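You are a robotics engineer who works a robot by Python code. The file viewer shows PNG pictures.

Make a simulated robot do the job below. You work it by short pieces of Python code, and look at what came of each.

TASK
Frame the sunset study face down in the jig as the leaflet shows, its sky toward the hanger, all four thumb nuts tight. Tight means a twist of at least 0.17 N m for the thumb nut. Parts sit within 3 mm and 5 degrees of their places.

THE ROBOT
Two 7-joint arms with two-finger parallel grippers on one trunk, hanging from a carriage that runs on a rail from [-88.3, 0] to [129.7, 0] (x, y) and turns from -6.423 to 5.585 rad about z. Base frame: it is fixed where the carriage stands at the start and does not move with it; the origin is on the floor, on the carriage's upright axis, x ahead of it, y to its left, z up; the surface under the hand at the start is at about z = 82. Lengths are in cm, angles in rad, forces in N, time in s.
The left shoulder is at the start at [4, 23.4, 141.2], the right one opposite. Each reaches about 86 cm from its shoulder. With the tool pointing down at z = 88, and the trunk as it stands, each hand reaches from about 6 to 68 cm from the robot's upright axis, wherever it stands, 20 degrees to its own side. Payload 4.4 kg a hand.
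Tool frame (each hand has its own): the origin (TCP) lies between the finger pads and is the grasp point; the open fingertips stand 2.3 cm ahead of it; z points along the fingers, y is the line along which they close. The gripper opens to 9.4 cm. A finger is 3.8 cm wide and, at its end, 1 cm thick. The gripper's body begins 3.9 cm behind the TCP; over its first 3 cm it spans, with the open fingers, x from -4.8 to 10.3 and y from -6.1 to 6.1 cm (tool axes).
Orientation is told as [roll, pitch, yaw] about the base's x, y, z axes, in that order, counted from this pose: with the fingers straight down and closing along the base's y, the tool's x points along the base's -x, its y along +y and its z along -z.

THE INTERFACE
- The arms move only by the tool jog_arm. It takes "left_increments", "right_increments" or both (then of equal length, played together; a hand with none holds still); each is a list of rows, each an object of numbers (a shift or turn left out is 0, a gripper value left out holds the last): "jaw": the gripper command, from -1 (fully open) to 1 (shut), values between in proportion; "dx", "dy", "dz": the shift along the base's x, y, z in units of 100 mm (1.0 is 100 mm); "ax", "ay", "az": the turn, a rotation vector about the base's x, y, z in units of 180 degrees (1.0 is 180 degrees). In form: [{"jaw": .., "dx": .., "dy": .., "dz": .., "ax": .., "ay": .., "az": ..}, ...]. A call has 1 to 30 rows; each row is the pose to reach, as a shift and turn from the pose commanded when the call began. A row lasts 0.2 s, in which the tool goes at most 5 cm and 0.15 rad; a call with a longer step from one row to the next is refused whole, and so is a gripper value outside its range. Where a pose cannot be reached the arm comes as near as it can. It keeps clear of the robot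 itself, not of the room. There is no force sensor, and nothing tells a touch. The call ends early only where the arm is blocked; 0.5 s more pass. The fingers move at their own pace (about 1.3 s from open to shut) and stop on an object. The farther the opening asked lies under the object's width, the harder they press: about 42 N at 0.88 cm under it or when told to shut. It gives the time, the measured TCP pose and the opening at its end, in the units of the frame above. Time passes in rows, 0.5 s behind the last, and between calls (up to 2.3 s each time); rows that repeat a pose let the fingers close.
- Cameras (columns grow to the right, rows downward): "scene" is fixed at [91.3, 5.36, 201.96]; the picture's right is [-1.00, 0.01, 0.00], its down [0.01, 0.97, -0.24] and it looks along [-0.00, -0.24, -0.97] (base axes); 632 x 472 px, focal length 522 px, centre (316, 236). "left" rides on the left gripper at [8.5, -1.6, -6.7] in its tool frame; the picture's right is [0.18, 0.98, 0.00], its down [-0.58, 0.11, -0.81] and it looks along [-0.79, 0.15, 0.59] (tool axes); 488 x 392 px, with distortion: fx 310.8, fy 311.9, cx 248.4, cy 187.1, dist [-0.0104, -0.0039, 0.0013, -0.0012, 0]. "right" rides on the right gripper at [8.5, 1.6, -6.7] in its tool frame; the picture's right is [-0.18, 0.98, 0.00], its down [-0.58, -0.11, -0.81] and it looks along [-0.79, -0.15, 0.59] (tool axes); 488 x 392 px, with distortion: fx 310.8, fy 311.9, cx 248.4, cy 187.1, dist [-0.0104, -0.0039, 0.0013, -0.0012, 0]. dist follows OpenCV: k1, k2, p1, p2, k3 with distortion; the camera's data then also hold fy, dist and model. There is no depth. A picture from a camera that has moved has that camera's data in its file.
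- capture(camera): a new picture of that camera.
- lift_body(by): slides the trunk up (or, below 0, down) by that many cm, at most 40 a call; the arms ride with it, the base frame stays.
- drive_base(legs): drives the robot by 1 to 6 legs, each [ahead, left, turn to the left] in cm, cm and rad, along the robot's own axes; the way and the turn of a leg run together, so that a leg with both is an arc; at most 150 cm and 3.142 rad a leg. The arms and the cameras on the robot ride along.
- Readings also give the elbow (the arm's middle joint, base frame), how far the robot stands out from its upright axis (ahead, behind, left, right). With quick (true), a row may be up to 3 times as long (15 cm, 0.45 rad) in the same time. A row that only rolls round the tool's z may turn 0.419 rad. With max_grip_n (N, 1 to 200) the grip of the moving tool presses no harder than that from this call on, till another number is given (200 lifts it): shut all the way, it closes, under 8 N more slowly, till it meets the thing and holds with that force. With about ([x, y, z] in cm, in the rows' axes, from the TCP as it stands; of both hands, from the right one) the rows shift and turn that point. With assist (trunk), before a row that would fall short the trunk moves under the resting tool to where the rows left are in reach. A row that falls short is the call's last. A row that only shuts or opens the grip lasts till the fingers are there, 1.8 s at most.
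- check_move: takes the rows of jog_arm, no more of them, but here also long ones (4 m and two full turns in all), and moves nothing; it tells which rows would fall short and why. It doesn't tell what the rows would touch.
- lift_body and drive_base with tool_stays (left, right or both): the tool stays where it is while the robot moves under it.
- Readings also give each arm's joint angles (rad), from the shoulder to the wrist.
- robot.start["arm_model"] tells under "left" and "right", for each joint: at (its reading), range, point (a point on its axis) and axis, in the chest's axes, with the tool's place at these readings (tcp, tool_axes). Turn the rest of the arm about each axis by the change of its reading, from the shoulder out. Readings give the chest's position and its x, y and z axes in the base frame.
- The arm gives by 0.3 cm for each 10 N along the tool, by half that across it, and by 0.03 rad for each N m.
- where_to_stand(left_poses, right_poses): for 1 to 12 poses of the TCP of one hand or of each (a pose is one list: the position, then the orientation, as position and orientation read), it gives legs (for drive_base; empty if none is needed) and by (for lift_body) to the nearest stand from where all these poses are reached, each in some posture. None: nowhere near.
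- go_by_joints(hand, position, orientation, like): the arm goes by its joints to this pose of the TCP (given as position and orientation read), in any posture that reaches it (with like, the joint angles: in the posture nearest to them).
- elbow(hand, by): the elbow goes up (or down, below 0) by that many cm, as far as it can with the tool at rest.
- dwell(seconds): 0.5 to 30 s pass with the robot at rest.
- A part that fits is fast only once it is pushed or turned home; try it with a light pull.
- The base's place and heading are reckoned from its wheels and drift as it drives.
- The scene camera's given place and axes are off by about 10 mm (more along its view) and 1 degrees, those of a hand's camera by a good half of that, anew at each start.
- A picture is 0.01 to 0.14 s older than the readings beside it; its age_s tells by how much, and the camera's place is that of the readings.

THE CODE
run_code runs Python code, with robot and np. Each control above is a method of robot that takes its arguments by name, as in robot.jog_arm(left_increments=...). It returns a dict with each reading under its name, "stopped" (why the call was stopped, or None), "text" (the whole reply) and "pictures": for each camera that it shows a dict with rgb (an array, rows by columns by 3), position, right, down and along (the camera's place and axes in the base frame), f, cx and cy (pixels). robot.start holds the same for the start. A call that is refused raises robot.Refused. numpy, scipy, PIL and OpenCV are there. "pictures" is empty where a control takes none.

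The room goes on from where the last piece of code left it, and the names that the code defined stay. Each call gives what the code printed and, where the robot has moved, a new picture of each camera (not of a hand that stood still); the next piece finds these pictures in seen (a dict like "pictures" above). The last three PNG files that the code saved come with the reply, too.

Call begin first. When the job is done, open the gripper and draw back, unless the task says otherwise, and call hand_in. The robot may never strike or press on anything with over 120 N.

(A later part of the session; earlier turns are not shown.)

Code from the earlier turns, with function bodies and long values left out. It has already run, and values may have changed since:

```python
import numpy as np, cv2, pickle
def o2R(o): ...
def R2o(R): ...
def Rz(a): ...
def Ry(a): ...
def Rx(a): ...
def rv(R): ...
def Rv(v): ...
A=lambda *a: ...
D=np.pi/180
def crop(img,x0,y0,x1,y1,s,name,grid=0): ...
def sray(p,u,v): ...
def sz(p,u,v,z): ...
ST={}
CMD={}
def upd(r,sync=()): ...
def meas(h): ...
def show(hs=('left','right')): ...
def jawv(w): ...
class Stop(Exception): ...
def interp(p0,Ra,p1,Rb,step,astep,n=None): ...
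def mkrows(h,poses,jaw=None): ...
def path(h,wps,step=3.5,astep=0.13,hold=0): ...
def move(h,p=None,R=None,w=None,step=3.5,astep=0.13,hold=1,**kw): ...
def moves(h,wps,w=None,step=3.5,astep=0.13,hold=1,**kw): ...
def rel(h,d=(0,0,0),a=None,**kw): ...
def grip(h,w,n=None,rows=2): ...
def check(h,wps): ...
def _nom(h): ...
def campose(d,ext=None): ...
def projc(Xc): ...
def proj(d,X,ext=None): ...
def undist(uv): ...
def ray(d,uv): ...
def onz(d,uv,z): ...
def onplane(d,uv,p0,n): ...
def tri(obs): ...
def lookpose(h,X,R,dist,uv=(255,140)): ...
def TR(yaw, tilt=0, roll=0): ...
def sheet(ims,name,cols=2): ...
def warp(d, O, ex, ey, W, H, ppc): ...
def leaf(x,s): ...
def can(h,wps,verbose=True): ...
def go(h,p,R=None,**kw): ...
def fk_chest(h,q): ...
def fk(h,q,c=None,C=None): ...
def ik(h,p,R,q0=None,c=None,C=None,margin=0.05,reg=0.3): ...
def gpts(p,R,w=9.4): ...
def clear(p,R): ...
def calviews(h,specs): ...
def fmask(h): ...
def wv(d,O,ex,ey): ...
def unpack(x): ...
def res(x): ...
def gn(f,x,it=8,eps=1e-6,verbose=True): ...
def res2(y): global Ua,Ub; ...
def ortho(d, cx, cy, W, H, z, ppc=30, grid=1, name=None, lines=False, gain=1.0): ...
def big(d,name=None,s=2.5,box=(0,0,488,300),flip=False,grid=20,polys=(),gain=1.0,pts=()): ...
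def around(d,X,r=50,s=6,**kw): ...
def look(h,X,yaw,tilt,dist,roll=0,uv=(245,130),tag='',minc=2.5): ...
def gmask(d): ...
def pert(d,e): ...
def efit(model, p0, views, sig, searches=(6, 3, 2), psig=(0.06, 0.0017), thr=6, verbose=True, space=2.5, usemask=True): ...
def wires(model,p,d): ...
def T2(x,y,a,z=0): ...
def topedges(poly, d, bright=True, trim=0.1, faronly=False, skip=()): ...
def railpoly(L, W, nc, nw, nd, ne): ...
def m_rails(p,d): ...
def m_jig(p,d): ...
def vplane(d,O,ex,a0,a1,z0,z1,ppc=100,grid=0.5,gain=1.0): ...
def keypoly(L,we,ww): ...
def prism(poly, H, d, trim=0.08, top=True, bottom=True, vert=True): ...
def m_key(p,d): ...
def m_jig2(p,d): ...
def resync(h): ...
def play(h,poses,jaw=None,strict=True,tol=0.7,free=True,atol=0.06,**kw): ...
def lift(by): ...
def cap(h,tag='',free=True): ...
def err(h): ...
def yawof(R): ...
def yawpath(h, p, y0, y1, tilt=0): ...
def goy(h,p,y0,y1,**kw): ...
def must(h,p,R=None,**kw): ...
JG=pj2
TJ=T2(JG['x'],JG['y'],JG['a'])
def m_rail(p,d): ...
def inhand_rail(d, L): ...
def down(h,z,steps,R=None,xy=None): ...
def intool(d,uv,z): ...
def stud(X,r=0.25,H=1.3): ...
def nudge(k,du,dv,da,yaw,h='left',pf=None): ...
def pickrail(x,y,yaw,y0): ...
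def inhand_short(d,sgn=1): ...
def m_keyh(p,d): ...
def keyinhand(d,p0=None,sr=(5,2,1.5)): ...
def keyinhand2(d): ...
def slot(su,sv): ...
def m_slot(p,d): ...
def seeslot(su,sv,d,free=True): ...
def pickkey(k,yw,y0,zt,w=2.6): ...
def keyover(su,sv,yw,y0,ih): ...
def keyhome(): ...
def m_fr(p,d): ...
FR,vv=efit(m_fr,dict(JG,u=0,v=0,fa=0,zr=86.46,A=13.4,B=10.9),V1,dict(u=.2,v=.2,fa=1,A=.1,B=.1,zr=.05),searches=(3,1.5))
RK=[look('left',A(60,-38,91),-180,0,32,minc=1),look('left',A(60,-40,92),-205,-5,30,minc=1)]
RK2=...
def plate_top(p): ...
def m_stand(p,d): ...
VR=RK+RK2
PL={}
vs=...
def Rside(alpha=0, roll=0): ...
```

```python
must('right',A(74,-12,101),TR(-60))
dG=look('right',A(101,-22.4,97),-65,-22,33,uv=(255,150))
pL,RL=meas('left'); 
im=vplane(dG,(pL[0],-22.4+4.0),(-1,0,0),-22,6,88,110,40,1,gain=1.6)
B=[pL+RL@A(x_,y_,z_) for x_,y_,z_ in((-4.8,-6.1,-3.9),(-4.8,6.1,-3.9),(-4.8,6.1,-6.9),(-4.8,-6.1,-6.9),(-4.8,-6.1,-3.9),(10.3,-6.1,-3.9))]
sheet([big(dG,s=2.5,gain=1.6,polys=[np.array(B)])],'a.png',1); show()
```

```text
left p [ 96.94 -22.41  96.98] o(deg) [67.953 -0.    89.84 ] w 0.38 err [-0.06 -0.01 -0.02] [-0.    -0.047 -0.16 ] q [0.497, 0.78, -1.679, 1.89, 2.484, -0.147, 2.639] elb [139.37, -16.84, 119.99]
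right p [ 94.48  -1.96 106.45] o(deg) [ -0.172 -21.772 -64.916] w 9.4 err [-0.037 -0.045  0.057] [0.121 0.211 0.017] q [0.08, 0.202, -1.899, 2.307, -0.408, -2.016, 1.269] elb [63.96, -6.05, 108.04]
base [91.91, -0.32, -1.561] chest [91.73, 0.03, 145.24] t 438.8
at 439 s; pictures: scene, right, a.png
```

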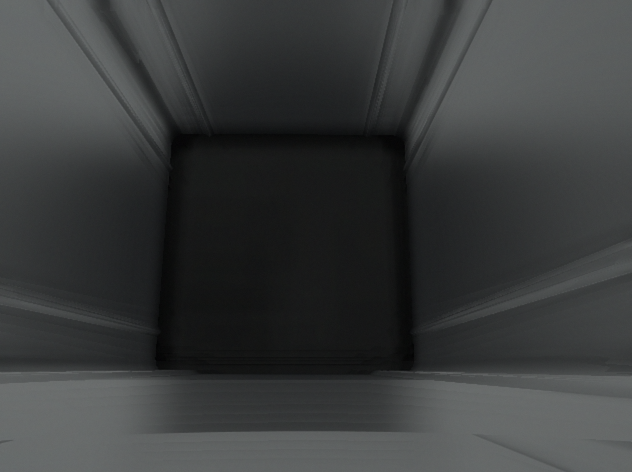

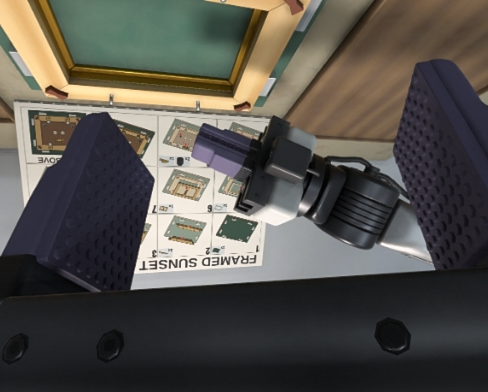

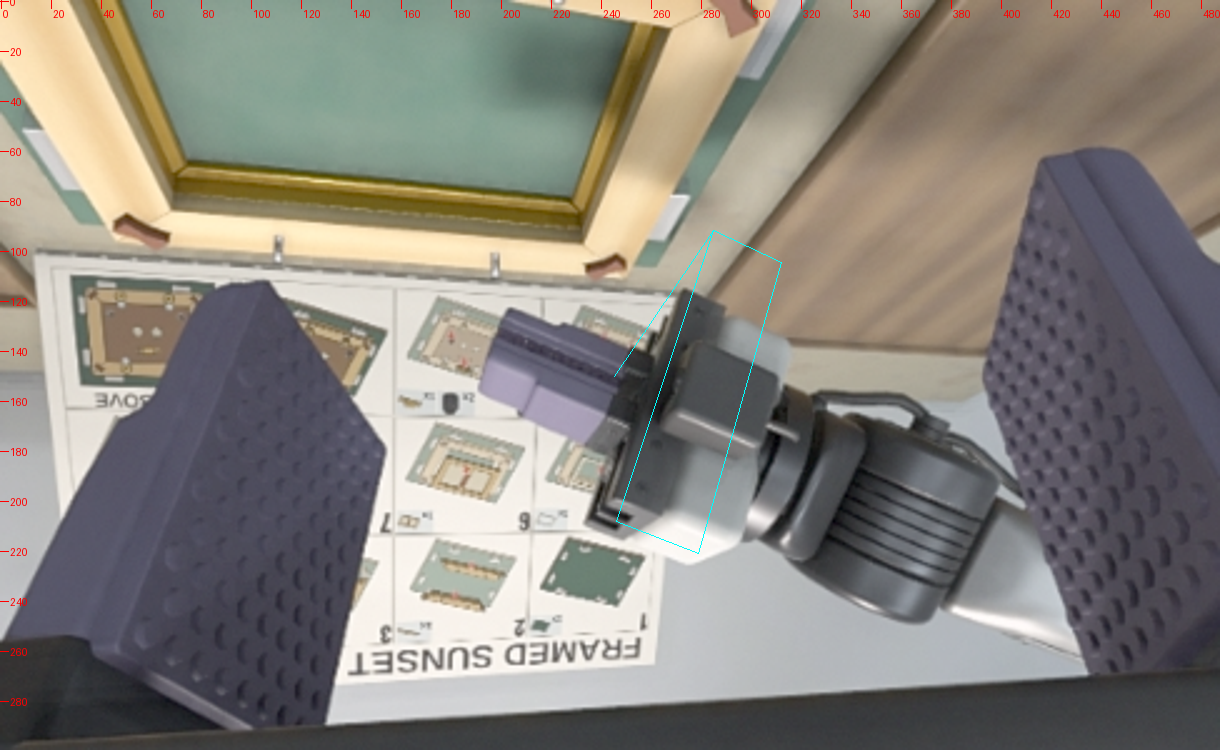

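```python
must('right',A(74,-12,101),TR(-60)); 
moves('left',[(A(105,-23,102),Rside(15,45)),(A(106,-24,100),Rside(0,0))],w=3)
must('right',A(62,-22,106),TR(0),w=2.4); show()
must('right',A(53.3,-31.81,104),TR(-0.06)); must('right',A(53.3,-31.81,100.6),TR(-0.06),hold=2)
d=cap('right'); p_,vs=efit(m_stand,PL['mat'],[d],dict(y=.2,a=.5,x=.1,z=.05),searches=(5,2,1.5))
big(vs[0],'a.png',2.5,polys=wires(m_stand,p_,vs[0])); show(('right',))
```

```text
left p [106.04 -24.09  99.86] o(deg) [-29.966  89.782 -29.851] w 3.04 err [ 0.04 -0.09 -0.14] [-0.108 -0.189  0.115] q [-0.11, 0.784, -0.791, 1.74, 2.447, -0.911, 0.969] elb [140.2, -2.89, 117.04]
right p [ 61.86 -21.81 106.04] o(deg) [ 0.172 -0.057  0.057] w 2.38 err [-0.126  0.171  0.036] [ 0.155 -0.051  0.052] q [0.604, 1.292, -1.511, 2.454, 0.703, -1.262, -0.267] elb [33.6, -11.99, 134.4]
base [91.91, -0.32, -1.561] chest [91.73, -0.0, 145.25] t 446.6
n 29 med px 0.12 x=53.325(0.096) y=-31.906(0.059) z=97.677(0.048) a=0.002(0.133)
right p [ 53.32 -31.64 100.63] o(deg) [ 0.172 -0.057  0.057] w 2.38 err [0.018 0.156 0.028] [ 0.158 -0.053  0.108] q [0.661, 1.283, -1.447, 2.03, 0.956, -1.042, -0.663] elb [33.49, -12.86, 134.47]
base [91.91, -0.32, -1.561] chest [91.72, -0.0, 145.25] t 449.1
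at 449 s; pictures: scene, right, left, a.png
```

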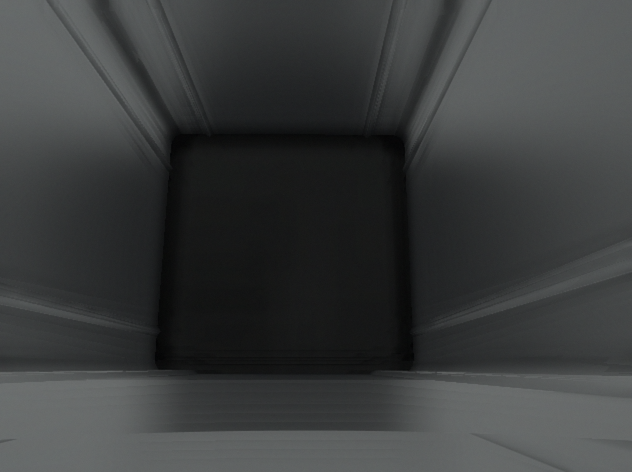

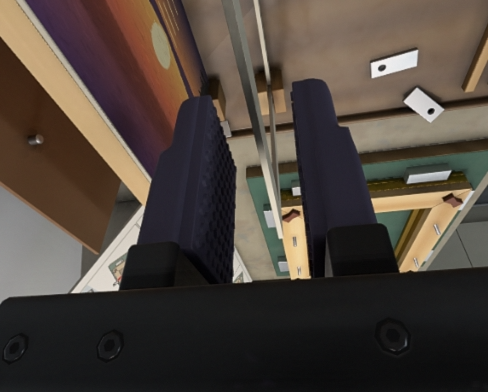

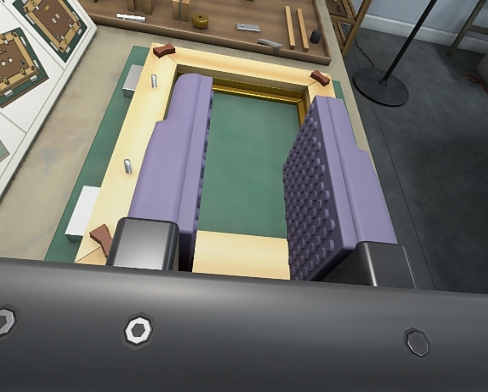

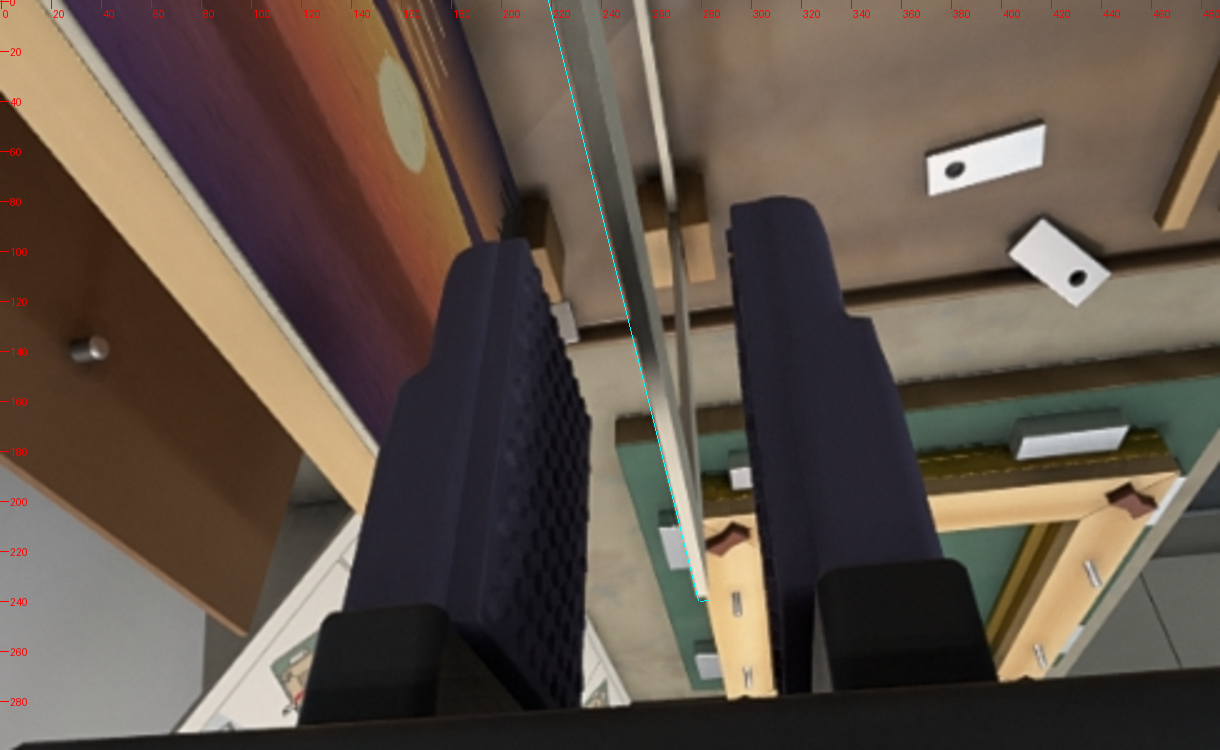

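```python
dy=p_['y']-vs[0]['t'][1]; print(dy)
rel('right',(0,dy,0)); must('right',A(53.3,CMD['right'][0][1],98.6),step=1,hold=2)
print(grip('right',0,n=30),err('right'))
PM=meas('right')
rel('right',(0,0,3.5),step=1,free=False); print(err('right')); rel('right',(0,0,6),step=2)
d=cap('right'); print(ST['right_grip_width'])
must('right',A(60,-24,108.5),TR(0)); must('right',A(80,-24,108.5),TR(0),hold=2); show()
```

```text
-0.18100793535994342
0.19 (array([ 0.026, -0.031,  0.066]), array([ 0.135, -0.045,  0.092]))
(array([-0.014, -0.071, -0.024]), array([ 0.135, -0.045,  0.092]))
0.23
left p [105.92 -24.12  99.93] o(deg) [-32.258  89.668 -32.372] w 3.04 err [-0.08 -0.12 -0.07] [-0.178 -0.281 -0.115] q [-0.11, 0.787, -0.789, 1.747, 2.447, -0.909, 0.972] elb [140.35, -3.11, 116.83]
right p [ 80.   -24.02 108.52] o(deg) [ 0.172 -0.057  0.057] w 0.23 err [ 0.    -0.019  0.019] [ 0.162 -0.054  0.054] q [0.703, 0.677, -1.497, 2.424, 0.764, -1.738, 0.086] elb [47.23, -24.92, 121.37]
base [91.9, -0.32, -1.563] chest [91.83, 0.05, 145.01] t 457.6
at 458 s; pictures: scene, right
```

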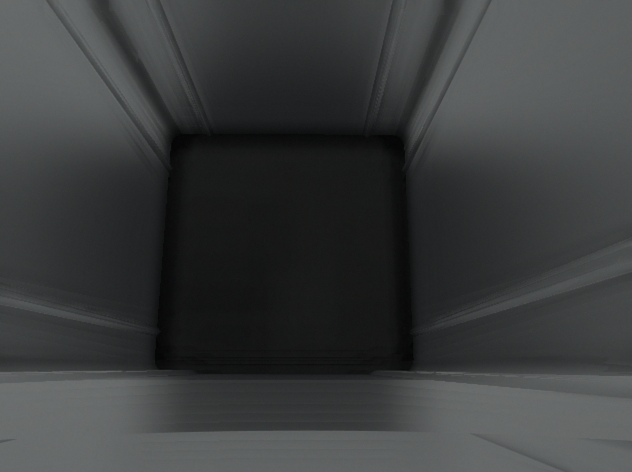

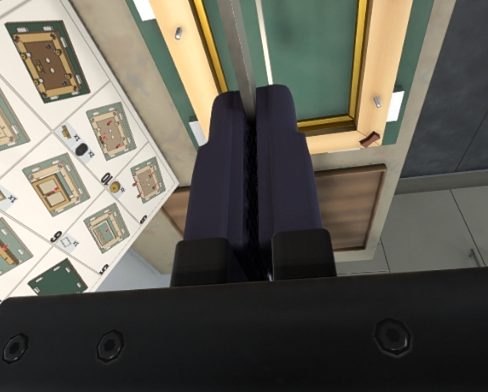

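```python
must('left',A(108,-24,104),TR(-180,-25),w=9.4)
VM=[look('left',A(80,-24,100),-140,-18,34,uv=(250,150)),look('left',A(80,-24,100),-180,-18,34,uv=(250,150)),look('left',A(80,-24,100),-212,-18,34,uv=(250,150))]
def m_plate(p,d):
    Rm=p['R0']@Rv(A(p['rx'],p['ry'],p['rz'])*D); c=A(p['x'],p['y'],p['z']); L,W,t=p['L']/2,p['W']/2,p['t']/2
    T=lambda *q:c+Rm@A(*q); cam=(campose(d)[0]-c)@Rm; out=[]
    # silhouette and visible edges of a slab; local z is the slab's normal
    for (a,b,n,o) in (((-L,-W),(L,-W),(0,-1),W),((L,-W),(L,W),(1,0),L),((L,W),(-L,W),(0,1),W),((-L,W),(-L,-W),(-1,0),L)):
        side=cam[:2]@A(n)-o>0
        for s in(1,-1):
            face=s*cam[2]-t>0; a3=T(*a,s*t); b3=T(*b,s*t); e=(b3-a3)/np.linalg.norm(b3-a3)*0.15
            out.append((a3+e,b3-e,None,bool(face!=side or (face and side and p['t']>1))))
    if 'bw' in p:
        L2,W2=L-p['bw'],W-p['bw']
        for (a,b,n,o) in (((-L2,-W2),(L2,-W2),(0,1),-W2),((L2,-W2),(L2,W2),(-1,0),-L2),((L2,W2),(-L2,W2),(0,-1),-W2),((-L2,W2),(-L2,-W2),(1,0),-L2)):
            side=cam[:2]@A(n)-o>0
            for s in(1,-1):
                face=s*cam[2]-t>0; a3=T(*a,s*t); b3=T(*b,s*t); e=(b3-a3)/np.linalg.norm(b3-a3)*0.15
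                out.append((a3+e,b3-e,None,bool(face!=side) and (p['t']<1 or (face and s>0))))
    return out
def plateR(p): return p['R0']@Rv(A(p['rx'],p['ry'],p['rz'])*D)
def platec(p): return A(p['x'],p['y'],p['z'])
S6=dict(x=.3,y=.3,z=.3,rx=1.5,ry=1.5,rz=1.5)
RV=np.c_[[1,0,0.],[0,0,-1],[0,1,0]]   # standing plate: local z -> +y, local -y -> up
pm,vs=efit(m_plate,dict(R0=RV,x=80.05,y=-24,z=100.1,rx=0,ry=0,rz=0,L=19.85,W=14.85,t=0.3,bw=1.6),[VM[0],VM[2]],dict(S6,L=.1,W=.1,bw=.1),searches=(4,2,1.5))
sheet([big(d,s=2,gain=1.2) for d in VM]+[big(vs[0],s=2,polys=wires(m_plate,pm,vs[0]))],'a.png')
```

```text
left left hand would fall short: row 7 (row 7: joint 5, 7 at its end (1 is at the shoulder); short by 0.2 cm and 0.873 rad; another posture of the arm reaches the last pose; with assist the robot looks for a place from which the rows are in reach)
Traceback (most recent call last):
  File "code55", line 2, in <module>
    must('left',A(108,-24,104),TR(-180,-25),w=9.4)
    ~~~~^^^^^^^^^^^^^^^^^^^^^^^^^^^^^^^^^^^^^^^^^^
Stop: unreachable
at 458 s; pictures: scene
```

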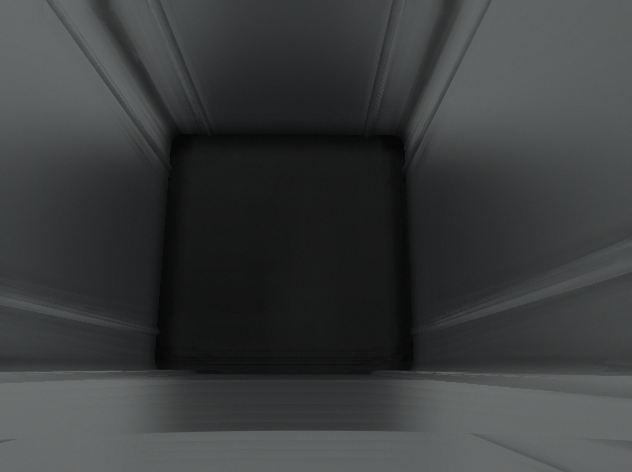

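```python
must('left',A(110,-24,102),Rside(45,0),w=9.4); must('left',A(110,-24,103),TR(-90)); must('left',A(108,-24,104),TR(-160,-18))
VM=[look('left',A(80,-24,100),-140,-18,34,uv=(250,150)),look('left',A(80,-24,100),-180,-18,34,uv=(250,150)),look('left',A(80,-24,100),-212,-18,34,uv=(250,150))]
def m_plate(p,d):
    Rm=p['R0']@Rv(A(p['rx'],p['ry'],p['rz'])*D); c=A(p['x'],p['y'],p['z']); L,W,t=p['L']/2,p['W']/2,p['t']/2
    T=lambda *q:c+Rm@A(*q); cam=(campose(d)[0]-c)@Rm; out=[]
    for (a,b,n,o) in (((-L,-W),(L,-W),(0,-1),W),((L,-W),(L,W),(1,0),L),((L,W),(-L,W),(0,1),W),((-L,W),(-L,-W),(-1,0),L)):
        side=cam[:2]@A(n)-o>0
        for s in(1,-1):
            face=s*cam[2]-t>0; a3=T(*a,s*t); b3=T(*b,s*t); e=(b3-a3)/np.linalg.norm(b3-a3)*0.15
            out.append((a3+e,b3-e,None,bool(face!=side or (face and side and p['t']>1))))
    if 'bw' in p:
        L2,W2=L-p['bw'],W-p['bw']
        for (a,b,n,o) in (((-L2,-W2),(L2,-W2),(0,1),-W2),((L2,-W2),(L2,W2),(-1,0),-L2),((L2,W2),(-L2,W2),(0,-1),-W2),((-L2,W2),(-L2,-W2),(1,0),-L2)):
            side=cam[:2]@A(n)-o>0
            for s in(1,-1):
                face=s*cam[2]-t>0; a3=T(*a,s*t); b3=T(*b,s*t); e=(b3-a3)/np.linalg.norm(b3-a3)*0.15
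                out.append((a3+e,b3-e,None,bool(face!=side) and (p['t']<1 or (face and s>0))))
    return out
def plateR(p): return p['R0']@Rv(A(p['rx'],p['ry'],p['rz'])*D)
def platec(p): return A(p['x'],p['y'],p['z'])
S6=dict(x=.3,y=.3,z=.3,rx=1.5,ry=1.5,rz=1.5)
RV=np.c_[[1,0,0.],[0,0,-1],[0,1,0]]
sheet([big(d,s=2,gain=1.2) for d in VM if d],'a.png')
pm,vs=efit(m_plate,dict(R0=RV,x=80.05,y=-24,z=100.1,rx=0,ry=0,rz=0,L=19.85,W=14.85,t=0.3,bw=1.6),[VM[0],VM[2]],dict(S6,L=.1,W=.1,bw=.1),searches=(4,2,1.5))
sheet([big(d,s=2,gain=1.2) for d in VM]+[big(vs[0],s=2,polys=wires(m_plate,pm,vs[0]))],'a.png')
```

```text
left left hand would fall short: row 1, 2 (row 1: joint 4 at its end (1 is at the shoulder); short by 4.5 cm and 0.07 rad; the last pose is in reach with the trunk moved by 5.0 cm; with assist the robot looks for a place from which the rows are in reach)
left left hand would fall short: row 1 (row 1: joint 4 at its end (1 is at the shoulder); short by 2.7 cm and 0.087 rad; the last pose is in reach with the trunk moved by 5.0 cm; with assist the robot looks for a place from which the rows are in reach)
Traceback (most recent call last):
  File "code56", line 25, in <module>
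    pm,vs=efit(m_plate,dict(R0=RV,x=80.05,y=-24,z=100.1,rx=0,ry=0,rz=0,L=19.85,W=14.85,t=0.3,bw=1.6),[VM[0],VM[2]],dict(S6,L=.1,W=.1,bw=.1),searches=(4,2,1.5))
          ~~~~^^^^^^^^^^^^^^^^^^^^^^^^^^^^^^^^^^^^^^^^^^^^^^^^^^^^^^^^^^^^^^^^^^^^^^^^^^^^^^^^^^^^^^^^^^^^^^^^^^^^^^^^^^^^^^^^^^^^^^^^^^^^^^^^^^^^^^^^^^^^^^^^^
TypeError: 'NoneType' object is not subscriptable
at 468 s; pictures: scene, left, a.png
```

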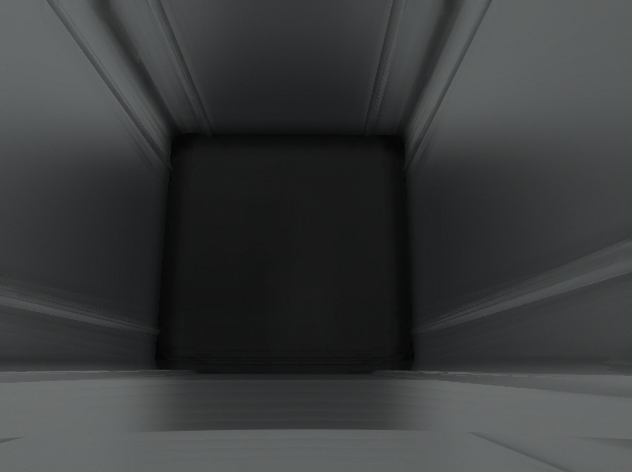

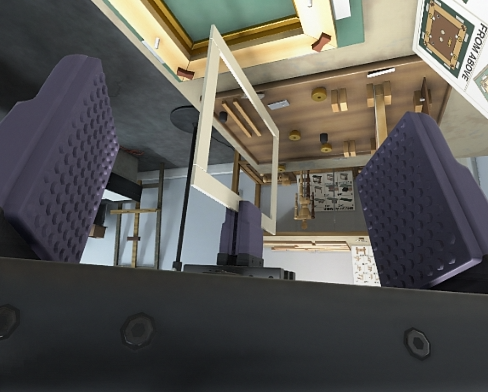

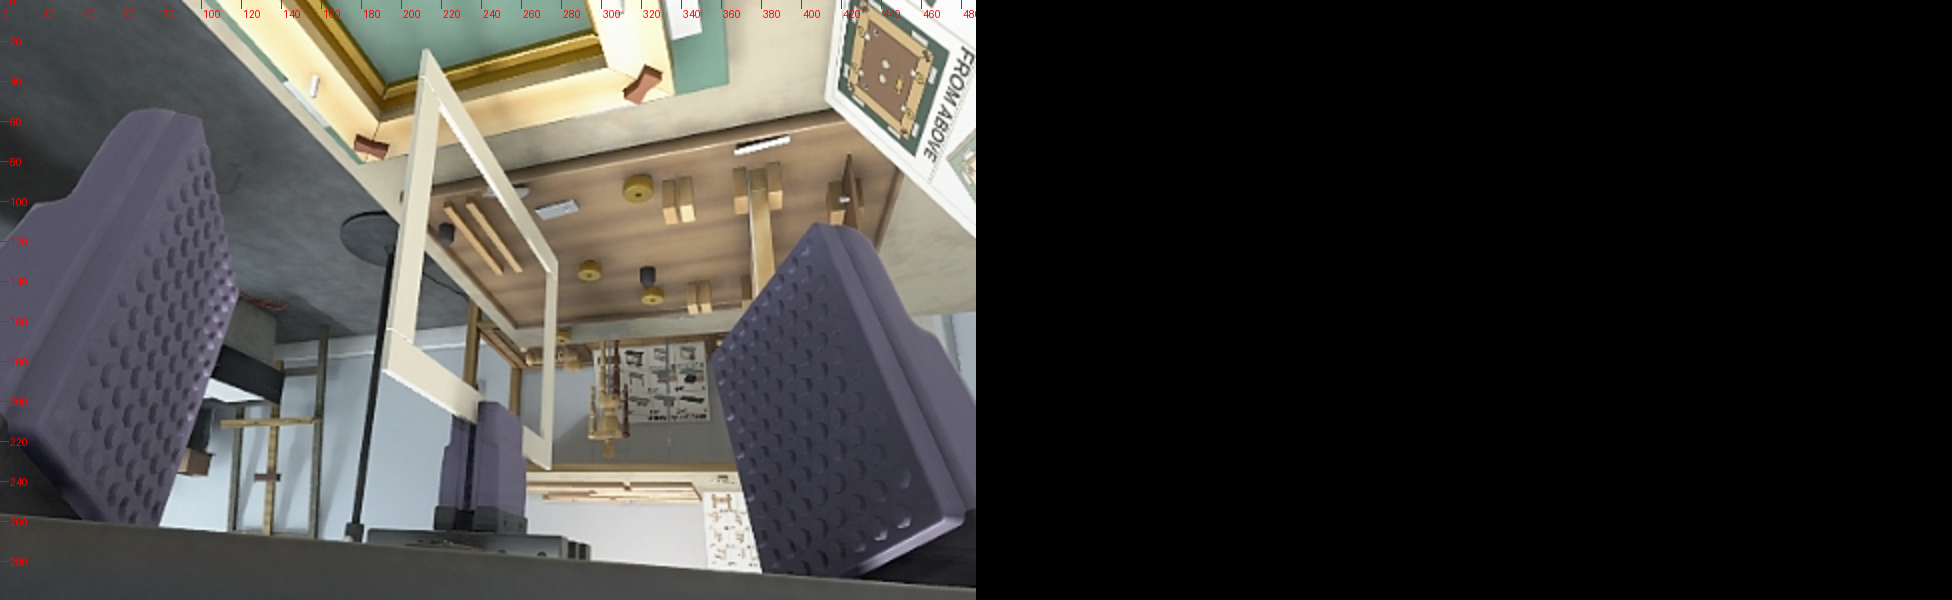

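```python
pm,vs=efit(m_plate,dict(R0=RV,x=80.05,y=-24,z=100.1,rx=0,ry=0,rz=0,L=19.85,W=14.85,t=0.3,bw=1.6),[VM[2]],dict(x=.1,y=.1,z=.1,rx=1,ry=1,rz=1,L=.1,W=.1,bw=.1),searches=(4,2,1.5))
im0=big(vs[0],s=2,polys=wires(m_plate,pm,vs[0]))
must('left',A(106,-28,103),TR(-150)); must('left',A(108,-26,103),TR(-80)); must('left',A(108,-24,102),Rside(45,0),w=2.4); must('left',A(100,-24,100.1),Rside(0,0))
must('left',A(93.2,-24,100.1),Rside(0,0),hold=3,step=2); d=cap('left')
pm2,vs=efit(m_plate,pm,[d],dict(x=.05,y=.2,z=.05,rx=.5,ry=.3,rz=.3),searches=(6,3,1.5))
sheet([im0,big(vs[0],s=2,polys=wires(m_plate,pm2,vs[0]))],'a.png'); print(vs[0]['t']); show()
```

```text
n 285 med px 0.07 x=80.166(0.079) y=-23.926(0.064) z=100.008(0.066) rx=0.022(0.160) ry=0.037(0.156) rz=-0.113(0.178) L=19.879(0.084) W=14.882(0.062) bw=1.569(0.017)
n 154 med px 0.10 x=80.158(0.046) y=-23.980(0.061) z=100.000(0.047) rx=-0.160(0.127) ry=0.019(0.105) rz=-0.117(0.283)
[ 93.185 -24.015 100.08 ]
left p [ 93.13 -24.05 100.02] o(deg) [46.868 89.954 47.097] w 2.42 err [-0.07 -0.05 -0.08] [ 0.033 -0.031  0.229] q [0.037, 0.593, -1.03, 1.752, 2.344, -0.644, 1.049] elb [133.99, -6.43, 112.79]
right p [ 80.02 -24.05 108.52] o(deg) [ 0.172 -0.057  0.057] w 0.23 err [ 0.02  -0.049  0.019] [ 0.162 -0.054  0.054] q [0.703, 0.679, -1.497, 2.423, 0.761, -1.735, 0.084] elb [47.65, -24.49, 121.28]
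base [91.91, -0.32, -1.561] chest [91.93, -0.01, 145.23] t 479.1
at 479 s; pictures: scene, left, a.png
```

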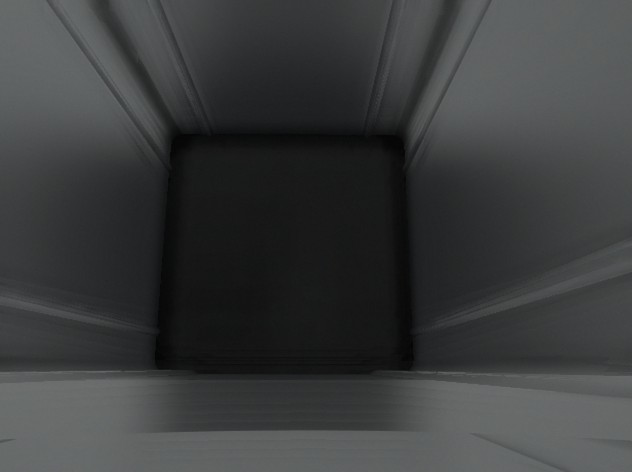

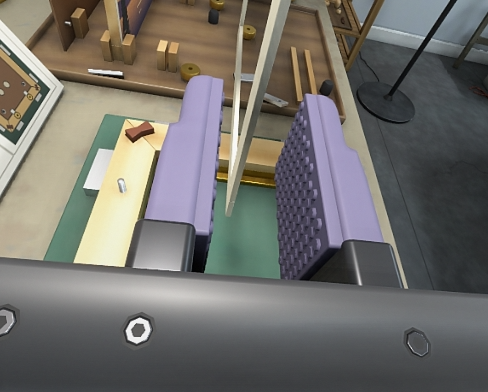

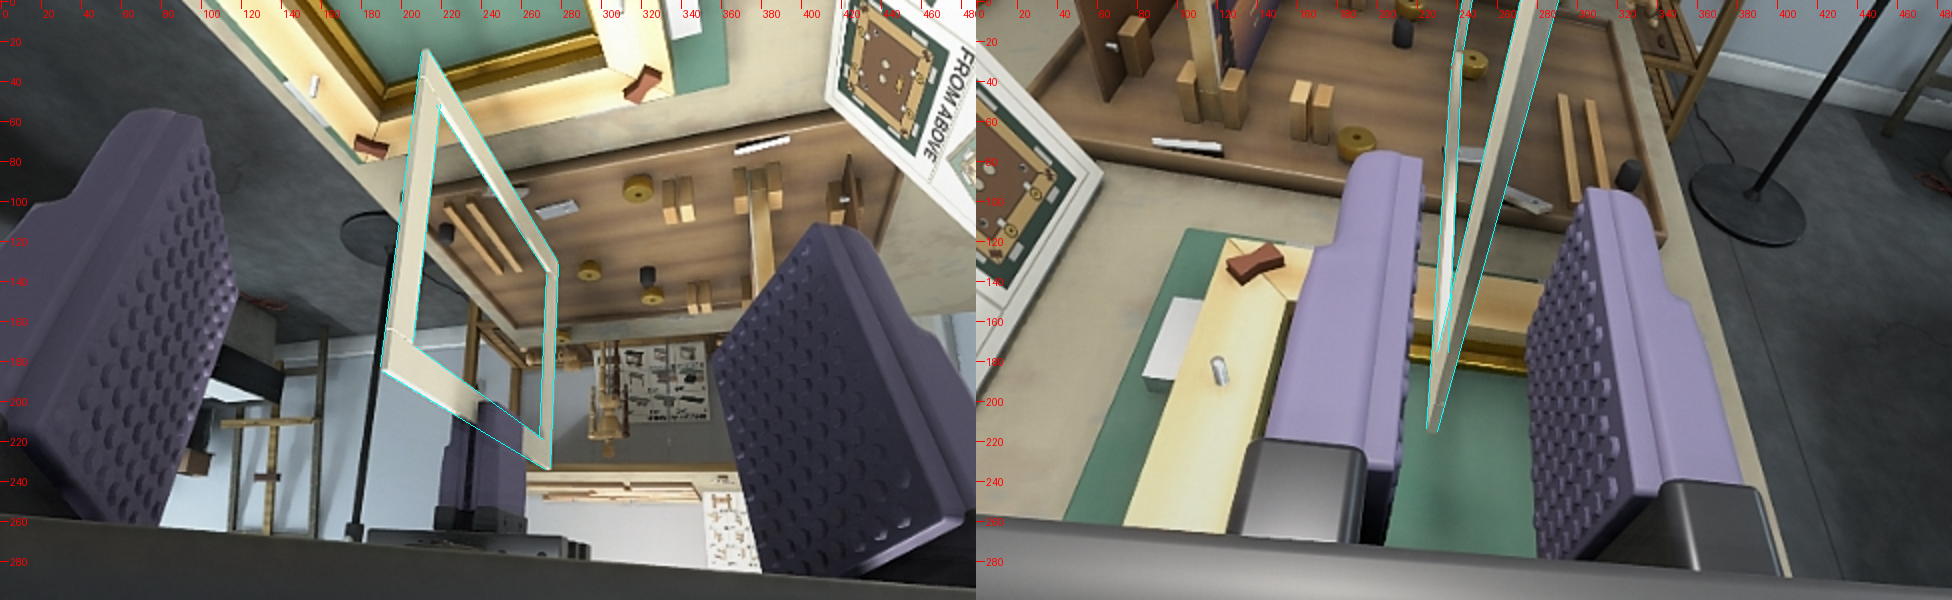

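```python
must('left',A(91.08,-23.96,100.03),Rside(0,0),hold=3,step=1)
print(grip('left',0,n=30),err('left'),err('right'))
grip('right',3.0); rel('right',(0,0,3),step=1.5); print(ST['left_grip_width'],err('left'))
must('right',A(66,-22,108),TR(0),w=9.4)
rel('left',(8,0,2))
moves('left',[(A(100,-22.4,102),Rside(15,45)),(A(100,-22.4,100),Rside(22,90))],astep=0.08)
must('left',A(100,-22.4,96),Rside(22,90),hold=3); show()
```

```text
0.17 (array([ 0.04,  0.02, -0.06]), array([ 0.224, -0.159, -0.172])) (array([ 0.02 , -0.049,  0.009]), array([ 0.162, -0.054,  0.054]))
0.17 (array([ 0.05,  0.02, -0.08]), array([ 0.237, -0.232, -0.172]))
right right hand would fall short: row 1, 2 (row 1: joint 4 at its end (1 is at the shoulder); short by 3.7 cm and 0.0 rad; the last pose is in reach with the trunk moved by 5.0 cm; with assist the robot looks for a place from which the rows are in reach)
Traceback (most recent call last):
  File "code58", line 5, in <module>
    must('right',A(66,-22,108),TR(0),w=9.4)
    ~~~~^^^^^^^^^^^^^^^^^^^^^^^^^^^^^^^^^^^
Stop: unreachable
at 484 s; pictures: scene, right, left
```

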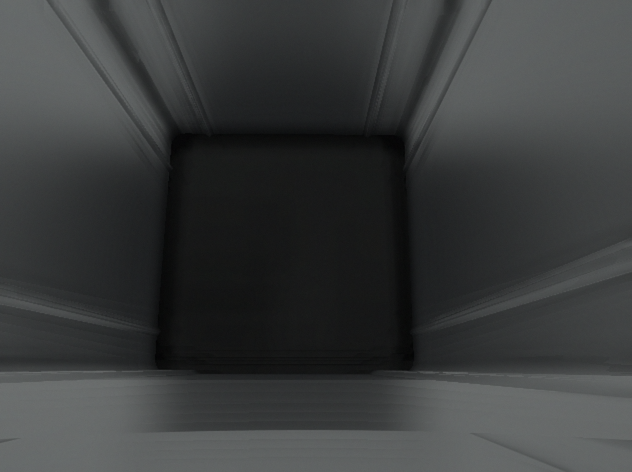

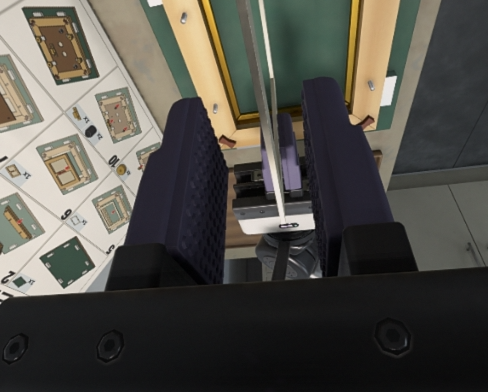

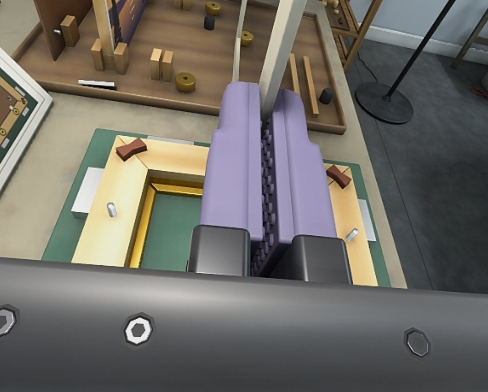

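```python
rel('left',(11,0,0)); rel('left',(0,0,2))
must('right',A(68,-30,110),TR(0),w=9.4); must('right',A(68,-24,104),TR(0))
moves('left',[(A(102,-22.4,102),Rside(15,45)),(A(102,-22.4,100),Rside(22,90))],astep=0.08)
must('left',A(100,-22.4,96),Rside(22,90),hold=3); show()
VO=[look('right',A(86,-22.4,87),0,22,33,uv=(255,130))]
pL,RL=CMD['left']
RT=np.c_[[0,0,-1.],[-1,0,0],[0,1,0]]   # plate axes in the left tool frame
def plate_guess(P_): 
    pL,RL=CMD['left']; c=pL+RL@A(0,0,1.0+P_['L']/2); return dict(P_,R0=RL@RT,x=c[0],y=c[1],z=c[2],rx=0,ry=0,rz=0)
MAT=dict(L=19.88,W=14.88,t=0.3,bw=1.58)
g=plate_guess(MAT); print(g['R0'])
big(VO[0],'a.png',2.5,polys=wires(m_plate,g,VO[0])+wires(m_fr,FR,VO[0]))
```

```text
left p [ 99.98 -22.43  95.92] o(deg) [67.953  0.057 89.782] w 0.17 err [-0.02 -0.03 -0.08] [-0.057 -0.047 -0.217] q [0.438, 0.838, -1.611, 1.862, 2.527, -0.236, 2.559] elb [141.15, -15.05, 120.24]
right p [ 67.95 -24.16 103.96] o(deg) [-0.286 -0.115 -0.   ] w 9.39 err [-0.049 -0.154 -0.038] [-0.272 -0.115 -0.   ] q [0.611, 1.07, -1.501, 2.386, 0.679, -1.391, -0.18] elb [37.17, -16.57, 128.27]
base [91.91, -0.32, -1.561] chest [91.89, 0.07, 145.23] t 494.3
[[ 0.927  0.    -0.375]
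 [ 0.     1.     0.   ]
 [ 0.375 -0.     0.927]]
at 496 s; pictures: scene, right, left, a.png
```

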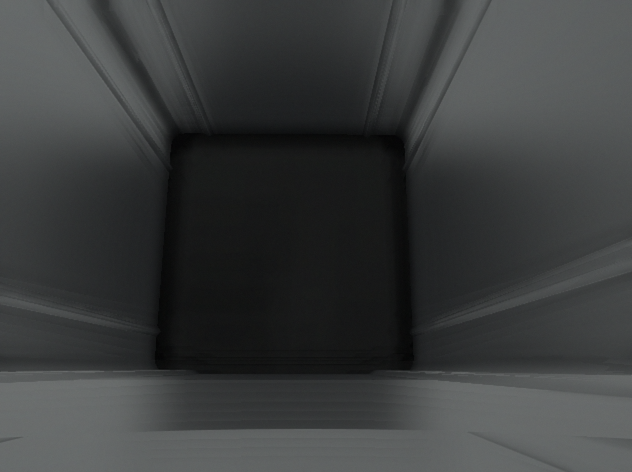

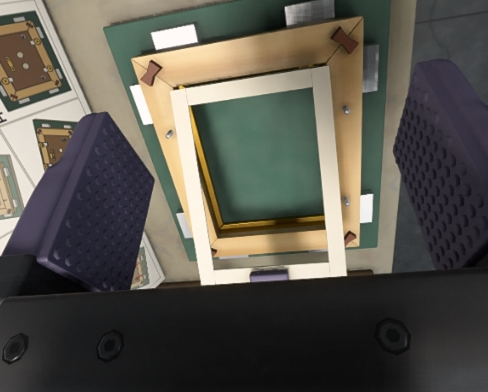

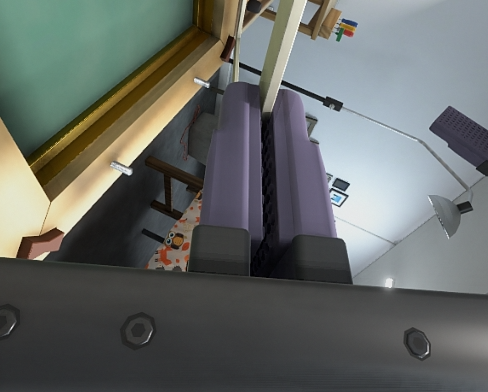

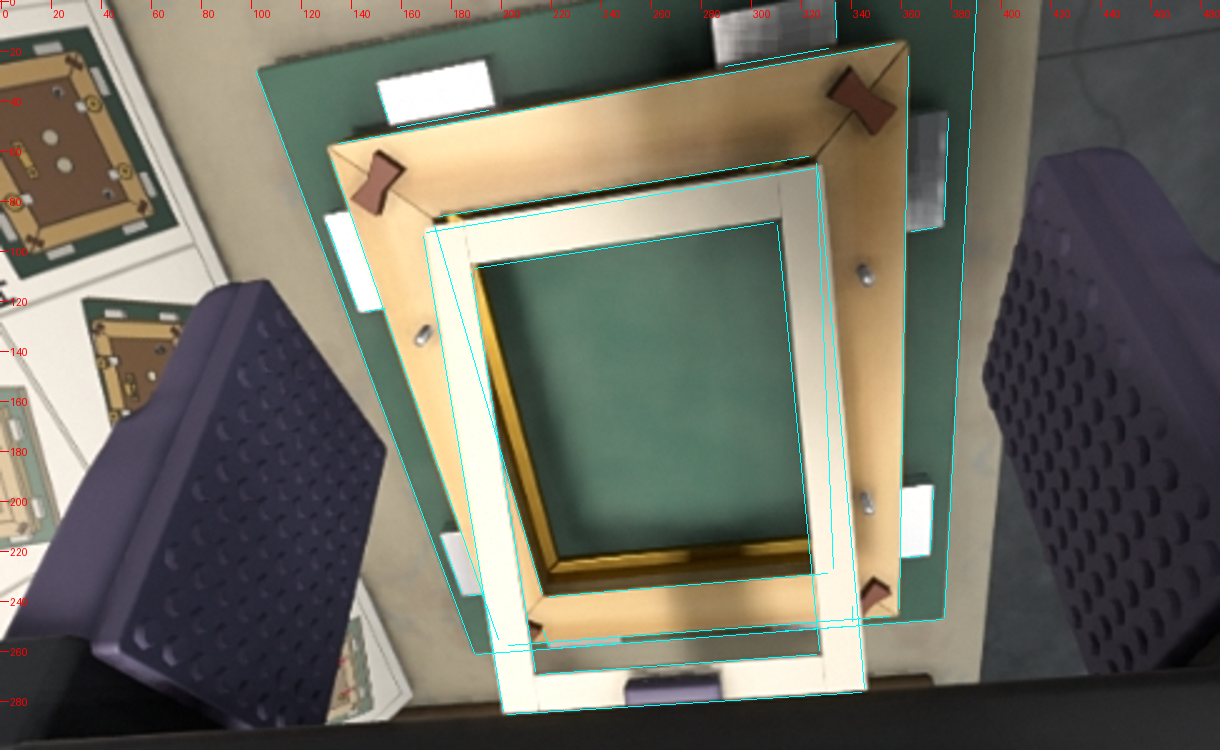

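```python
VO.append(look('right',A(85,-21,87),-70,5,30,uv=(255,130)))
TF=T2(*TJ(FR['u'],FR['v'],0)[:2],JG['a']+FR['fa'])
def occl(p,d,X):
    # is X hidden behind the slab p (its window excepted)
    Rm=plateR(p); c=platec(p); o=(campose(d)[0]-c)@Rm; x=(X-c)@Rm
    if o[2]*x[2]>0: return False
    q=o+(x-o)*o[2]/(o[2]-x[2]); m=0.35
    if abs(q[0])>p['L']/2+m or abs(q[1])>p['W']/2+m: return False
    return not('bw' in p and p['t']<1 and abs(q[0])<p['L']/2-p['bw']-m and abs(q[1])<p['W']/2-p['bw']-m)
def fit_with_frame(g,views,sig,**kw):
    fr={}
    for d in views:
        segs=[]
        for s in m_fr(FR,d):
            if not s[3]: continue
            n=max(1,int(np.linalg.norm(s[1]-s[0])/2.5))
            for i in range(n):
                a=s[0]+(s[1]-s[0])*i/n; b=s[0]+(s[1]-s[0])*(i+1)/n
                if not(occl(g,d,a) or occl(g,d,b) or occl(g,d,(a+b)/2)): segs.append((a,b,s[2],True))
        fr[d['i']]=segs
    m=lambda p,d: m_plate(p,d)+fr[d['i']]
    p,vs=efit(m,g,views,sig,**kw); return p,vs,m
def report(p):
    Rm=plateR(p); c=platec(p); Rf=Rz((JG['a']+FR['fa'])*D); o=TF(0,0,0)
    for sx in(-1,1):
        for sy in(-1,1): print((sx,sy),(c+Rm@A(sx*p['L']/2,sy*p['W']/2,-p['t']/2)-o)@Rf,end='  ')
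    print()
pm,vs,m=fit_with_frame(plate_guess(MAT),VO,S6,searches=(4,2,1.2))
report(pm); sheet([big(d,s=2,polys=wires(m,pm,d)) for d in vs],'a.png')
pL,RL=CMD['left']; print((platec(pm)-pL)@RL, rv(RL.T@plateR(pm)@RT.T)/D)
```

```text
n 1685 med px 0.13 x=89.659(0.011) y=-22.247(0.010) z=92.073(0.014) rx=-0.626(0.115) ry=-0.829(0.145) rz=-0.103(0.062)
(-1, -1) [-10.102  -7.304  88.148]  (-1, 1) [-10.055   7.575  88.008]  (1, -1) [ 8.22  -7.29  95.861]  (1, 1) [ 8.268  7.589 95.721]  
[-0.153  0.232 11.059] [ 0.829 -0.103  0.626]
at 498 s; pictures: scene, right, a.png
```

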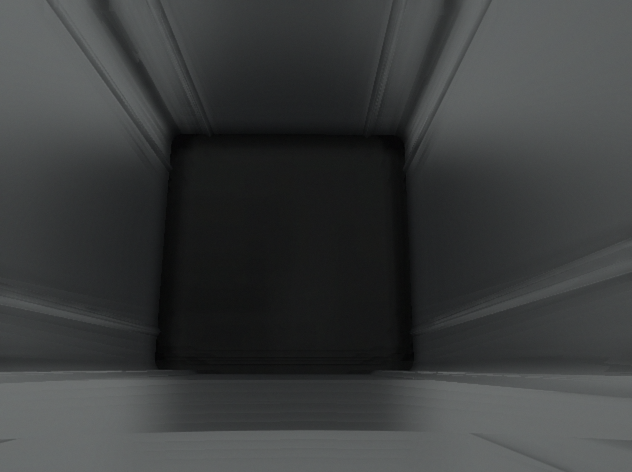

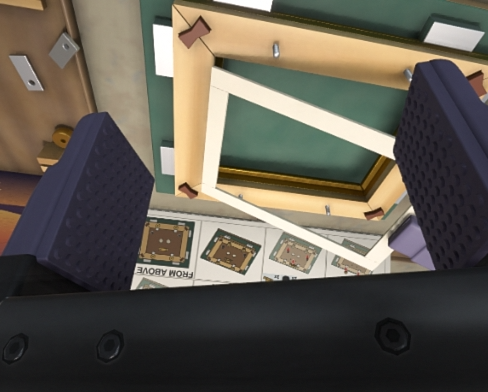

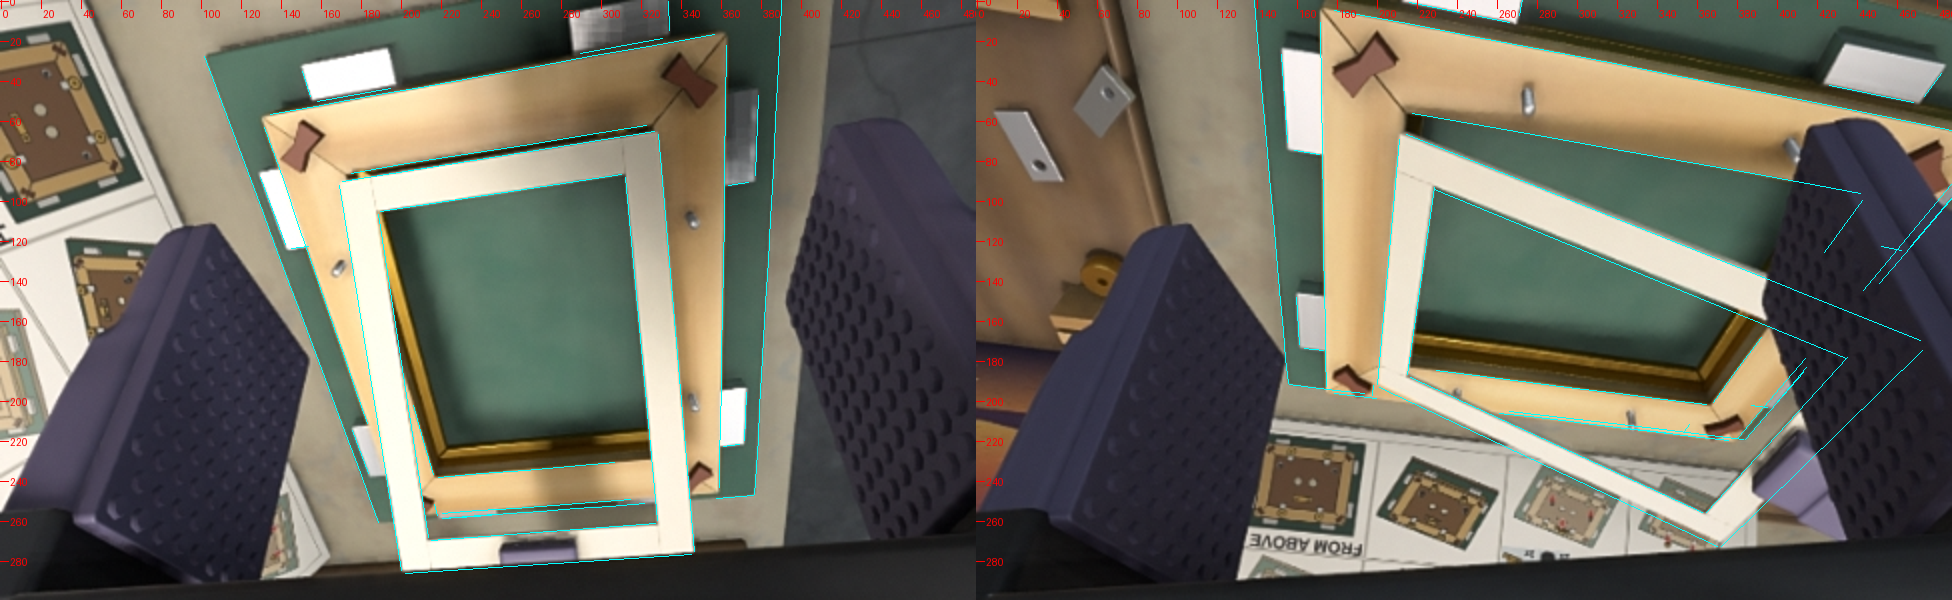

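```python
def set_inhand(p):
    global IH
    pL,RL=CMD['left']; IH=((platec(p)-pL)@RL, RL.T@plateR(p), p)
RF=Rz((JG['a']+FR['fa'])*D)
def tool_for(u,z,th,v=0):
    p=IH[2]; Rm=RF@Ry(-th*D); c=TF(u,v,z)-Rm@A(-p['L']/2,0,-p['t']/2); RL=Rm@IH[1].T; return c-RL@IH[0],RL
def plate_now():
    pL,RL=CMD['left']; c=pL+RL@IH[0]; return dict(IH[2],R0=RL@IH[1],x=c[0],y=c[1],z=c[2],rx=0,ry=0,rz=0)
set_inhand(pm)
must('left',*tool_for(-9.65,86.8,23),step=1,hold=2)
d=cap('right'); pm,vs,m=fit_with_frame(plate_now(),[d],dict(x=.1,y=.1,z=.03,rx=.2,ry=.1,rz=.3),searches=(2,1.2)); report(pm)
```

```text
n 818 med px 0.14 x=90.005(0.013) y=-22.382(0.019) z=90.829(0.020) rx=0.109(0.120) ry=0.027(0.091) rz=0.441(0.109)
(-1, -1) [-9.664 -7.506 86.82 ]  (-1, 1) [-9.78   7.374 86.802]  (1, -1) [ 8.639 -7.353 94.579]  (1, 1) [ 8.522  7.527 94.561]
at 499 s; pictures: scene, left
```

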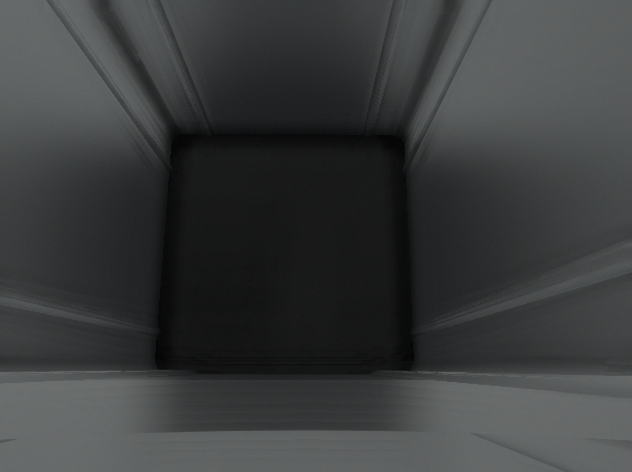

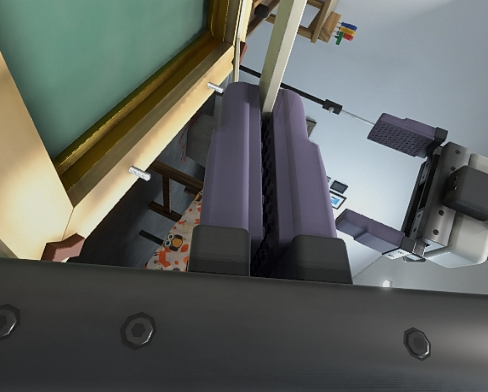

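```python
d1=look('right',A(86,-22.4,87),0,22,33,uv=(255,130))
pm,vs,m=fit_with_frame(plate_now(),[d,d1],S6,searches=(2,1.2)); report(pm)
set_inhand(pm)
must('left',*tool_for(-9.68,86.7,23),step=1,hold=2)
def chk(sig=dict(x=.1,y=.1,z=.03,rx=.2,ry=.1,rz=.3)):
    d=cap('right'); pm,vs,m=fit_with_frame(plate_now(),[d],sig,searches=(2,1.2)); report(pm); return pm,vs[0],m
pm,d,m=chk(); big(d,'a.png',2.5)
```

```text
n 1740 med px 0.13 x=89.991(0.010) y=-22.408(0.010) z=90.810(0.015) rx=0.152(0.117) ry=-0.000(0.149) rz=0.336(0.064)
(-1, -1) [-9.687 -7.514 86.786]  (-1, 1) [-9.783  7.366 86.789]  (1, -1) [ 8.612 -7.397 94.554]  (1, 1) [ 8.517  7.483 94.556]  
n 923 med px 0.11 x=90.079(0.012) y=-22.392(0.013) z=90.735(0.019) rx=0.055(0.178) ry=-0.017(0.095) rz=-0.229(0.070)
(-1, -1) [-9.67  -7.4   86.692]  (-1, 1) [-9.621  7.48  86.729]  (1, -1) [ 8.627 -7.479 94.465]  (1, 1) [ 8.676  7.4   94.502]
at 503 s; pictures: scene, right, a.png
```

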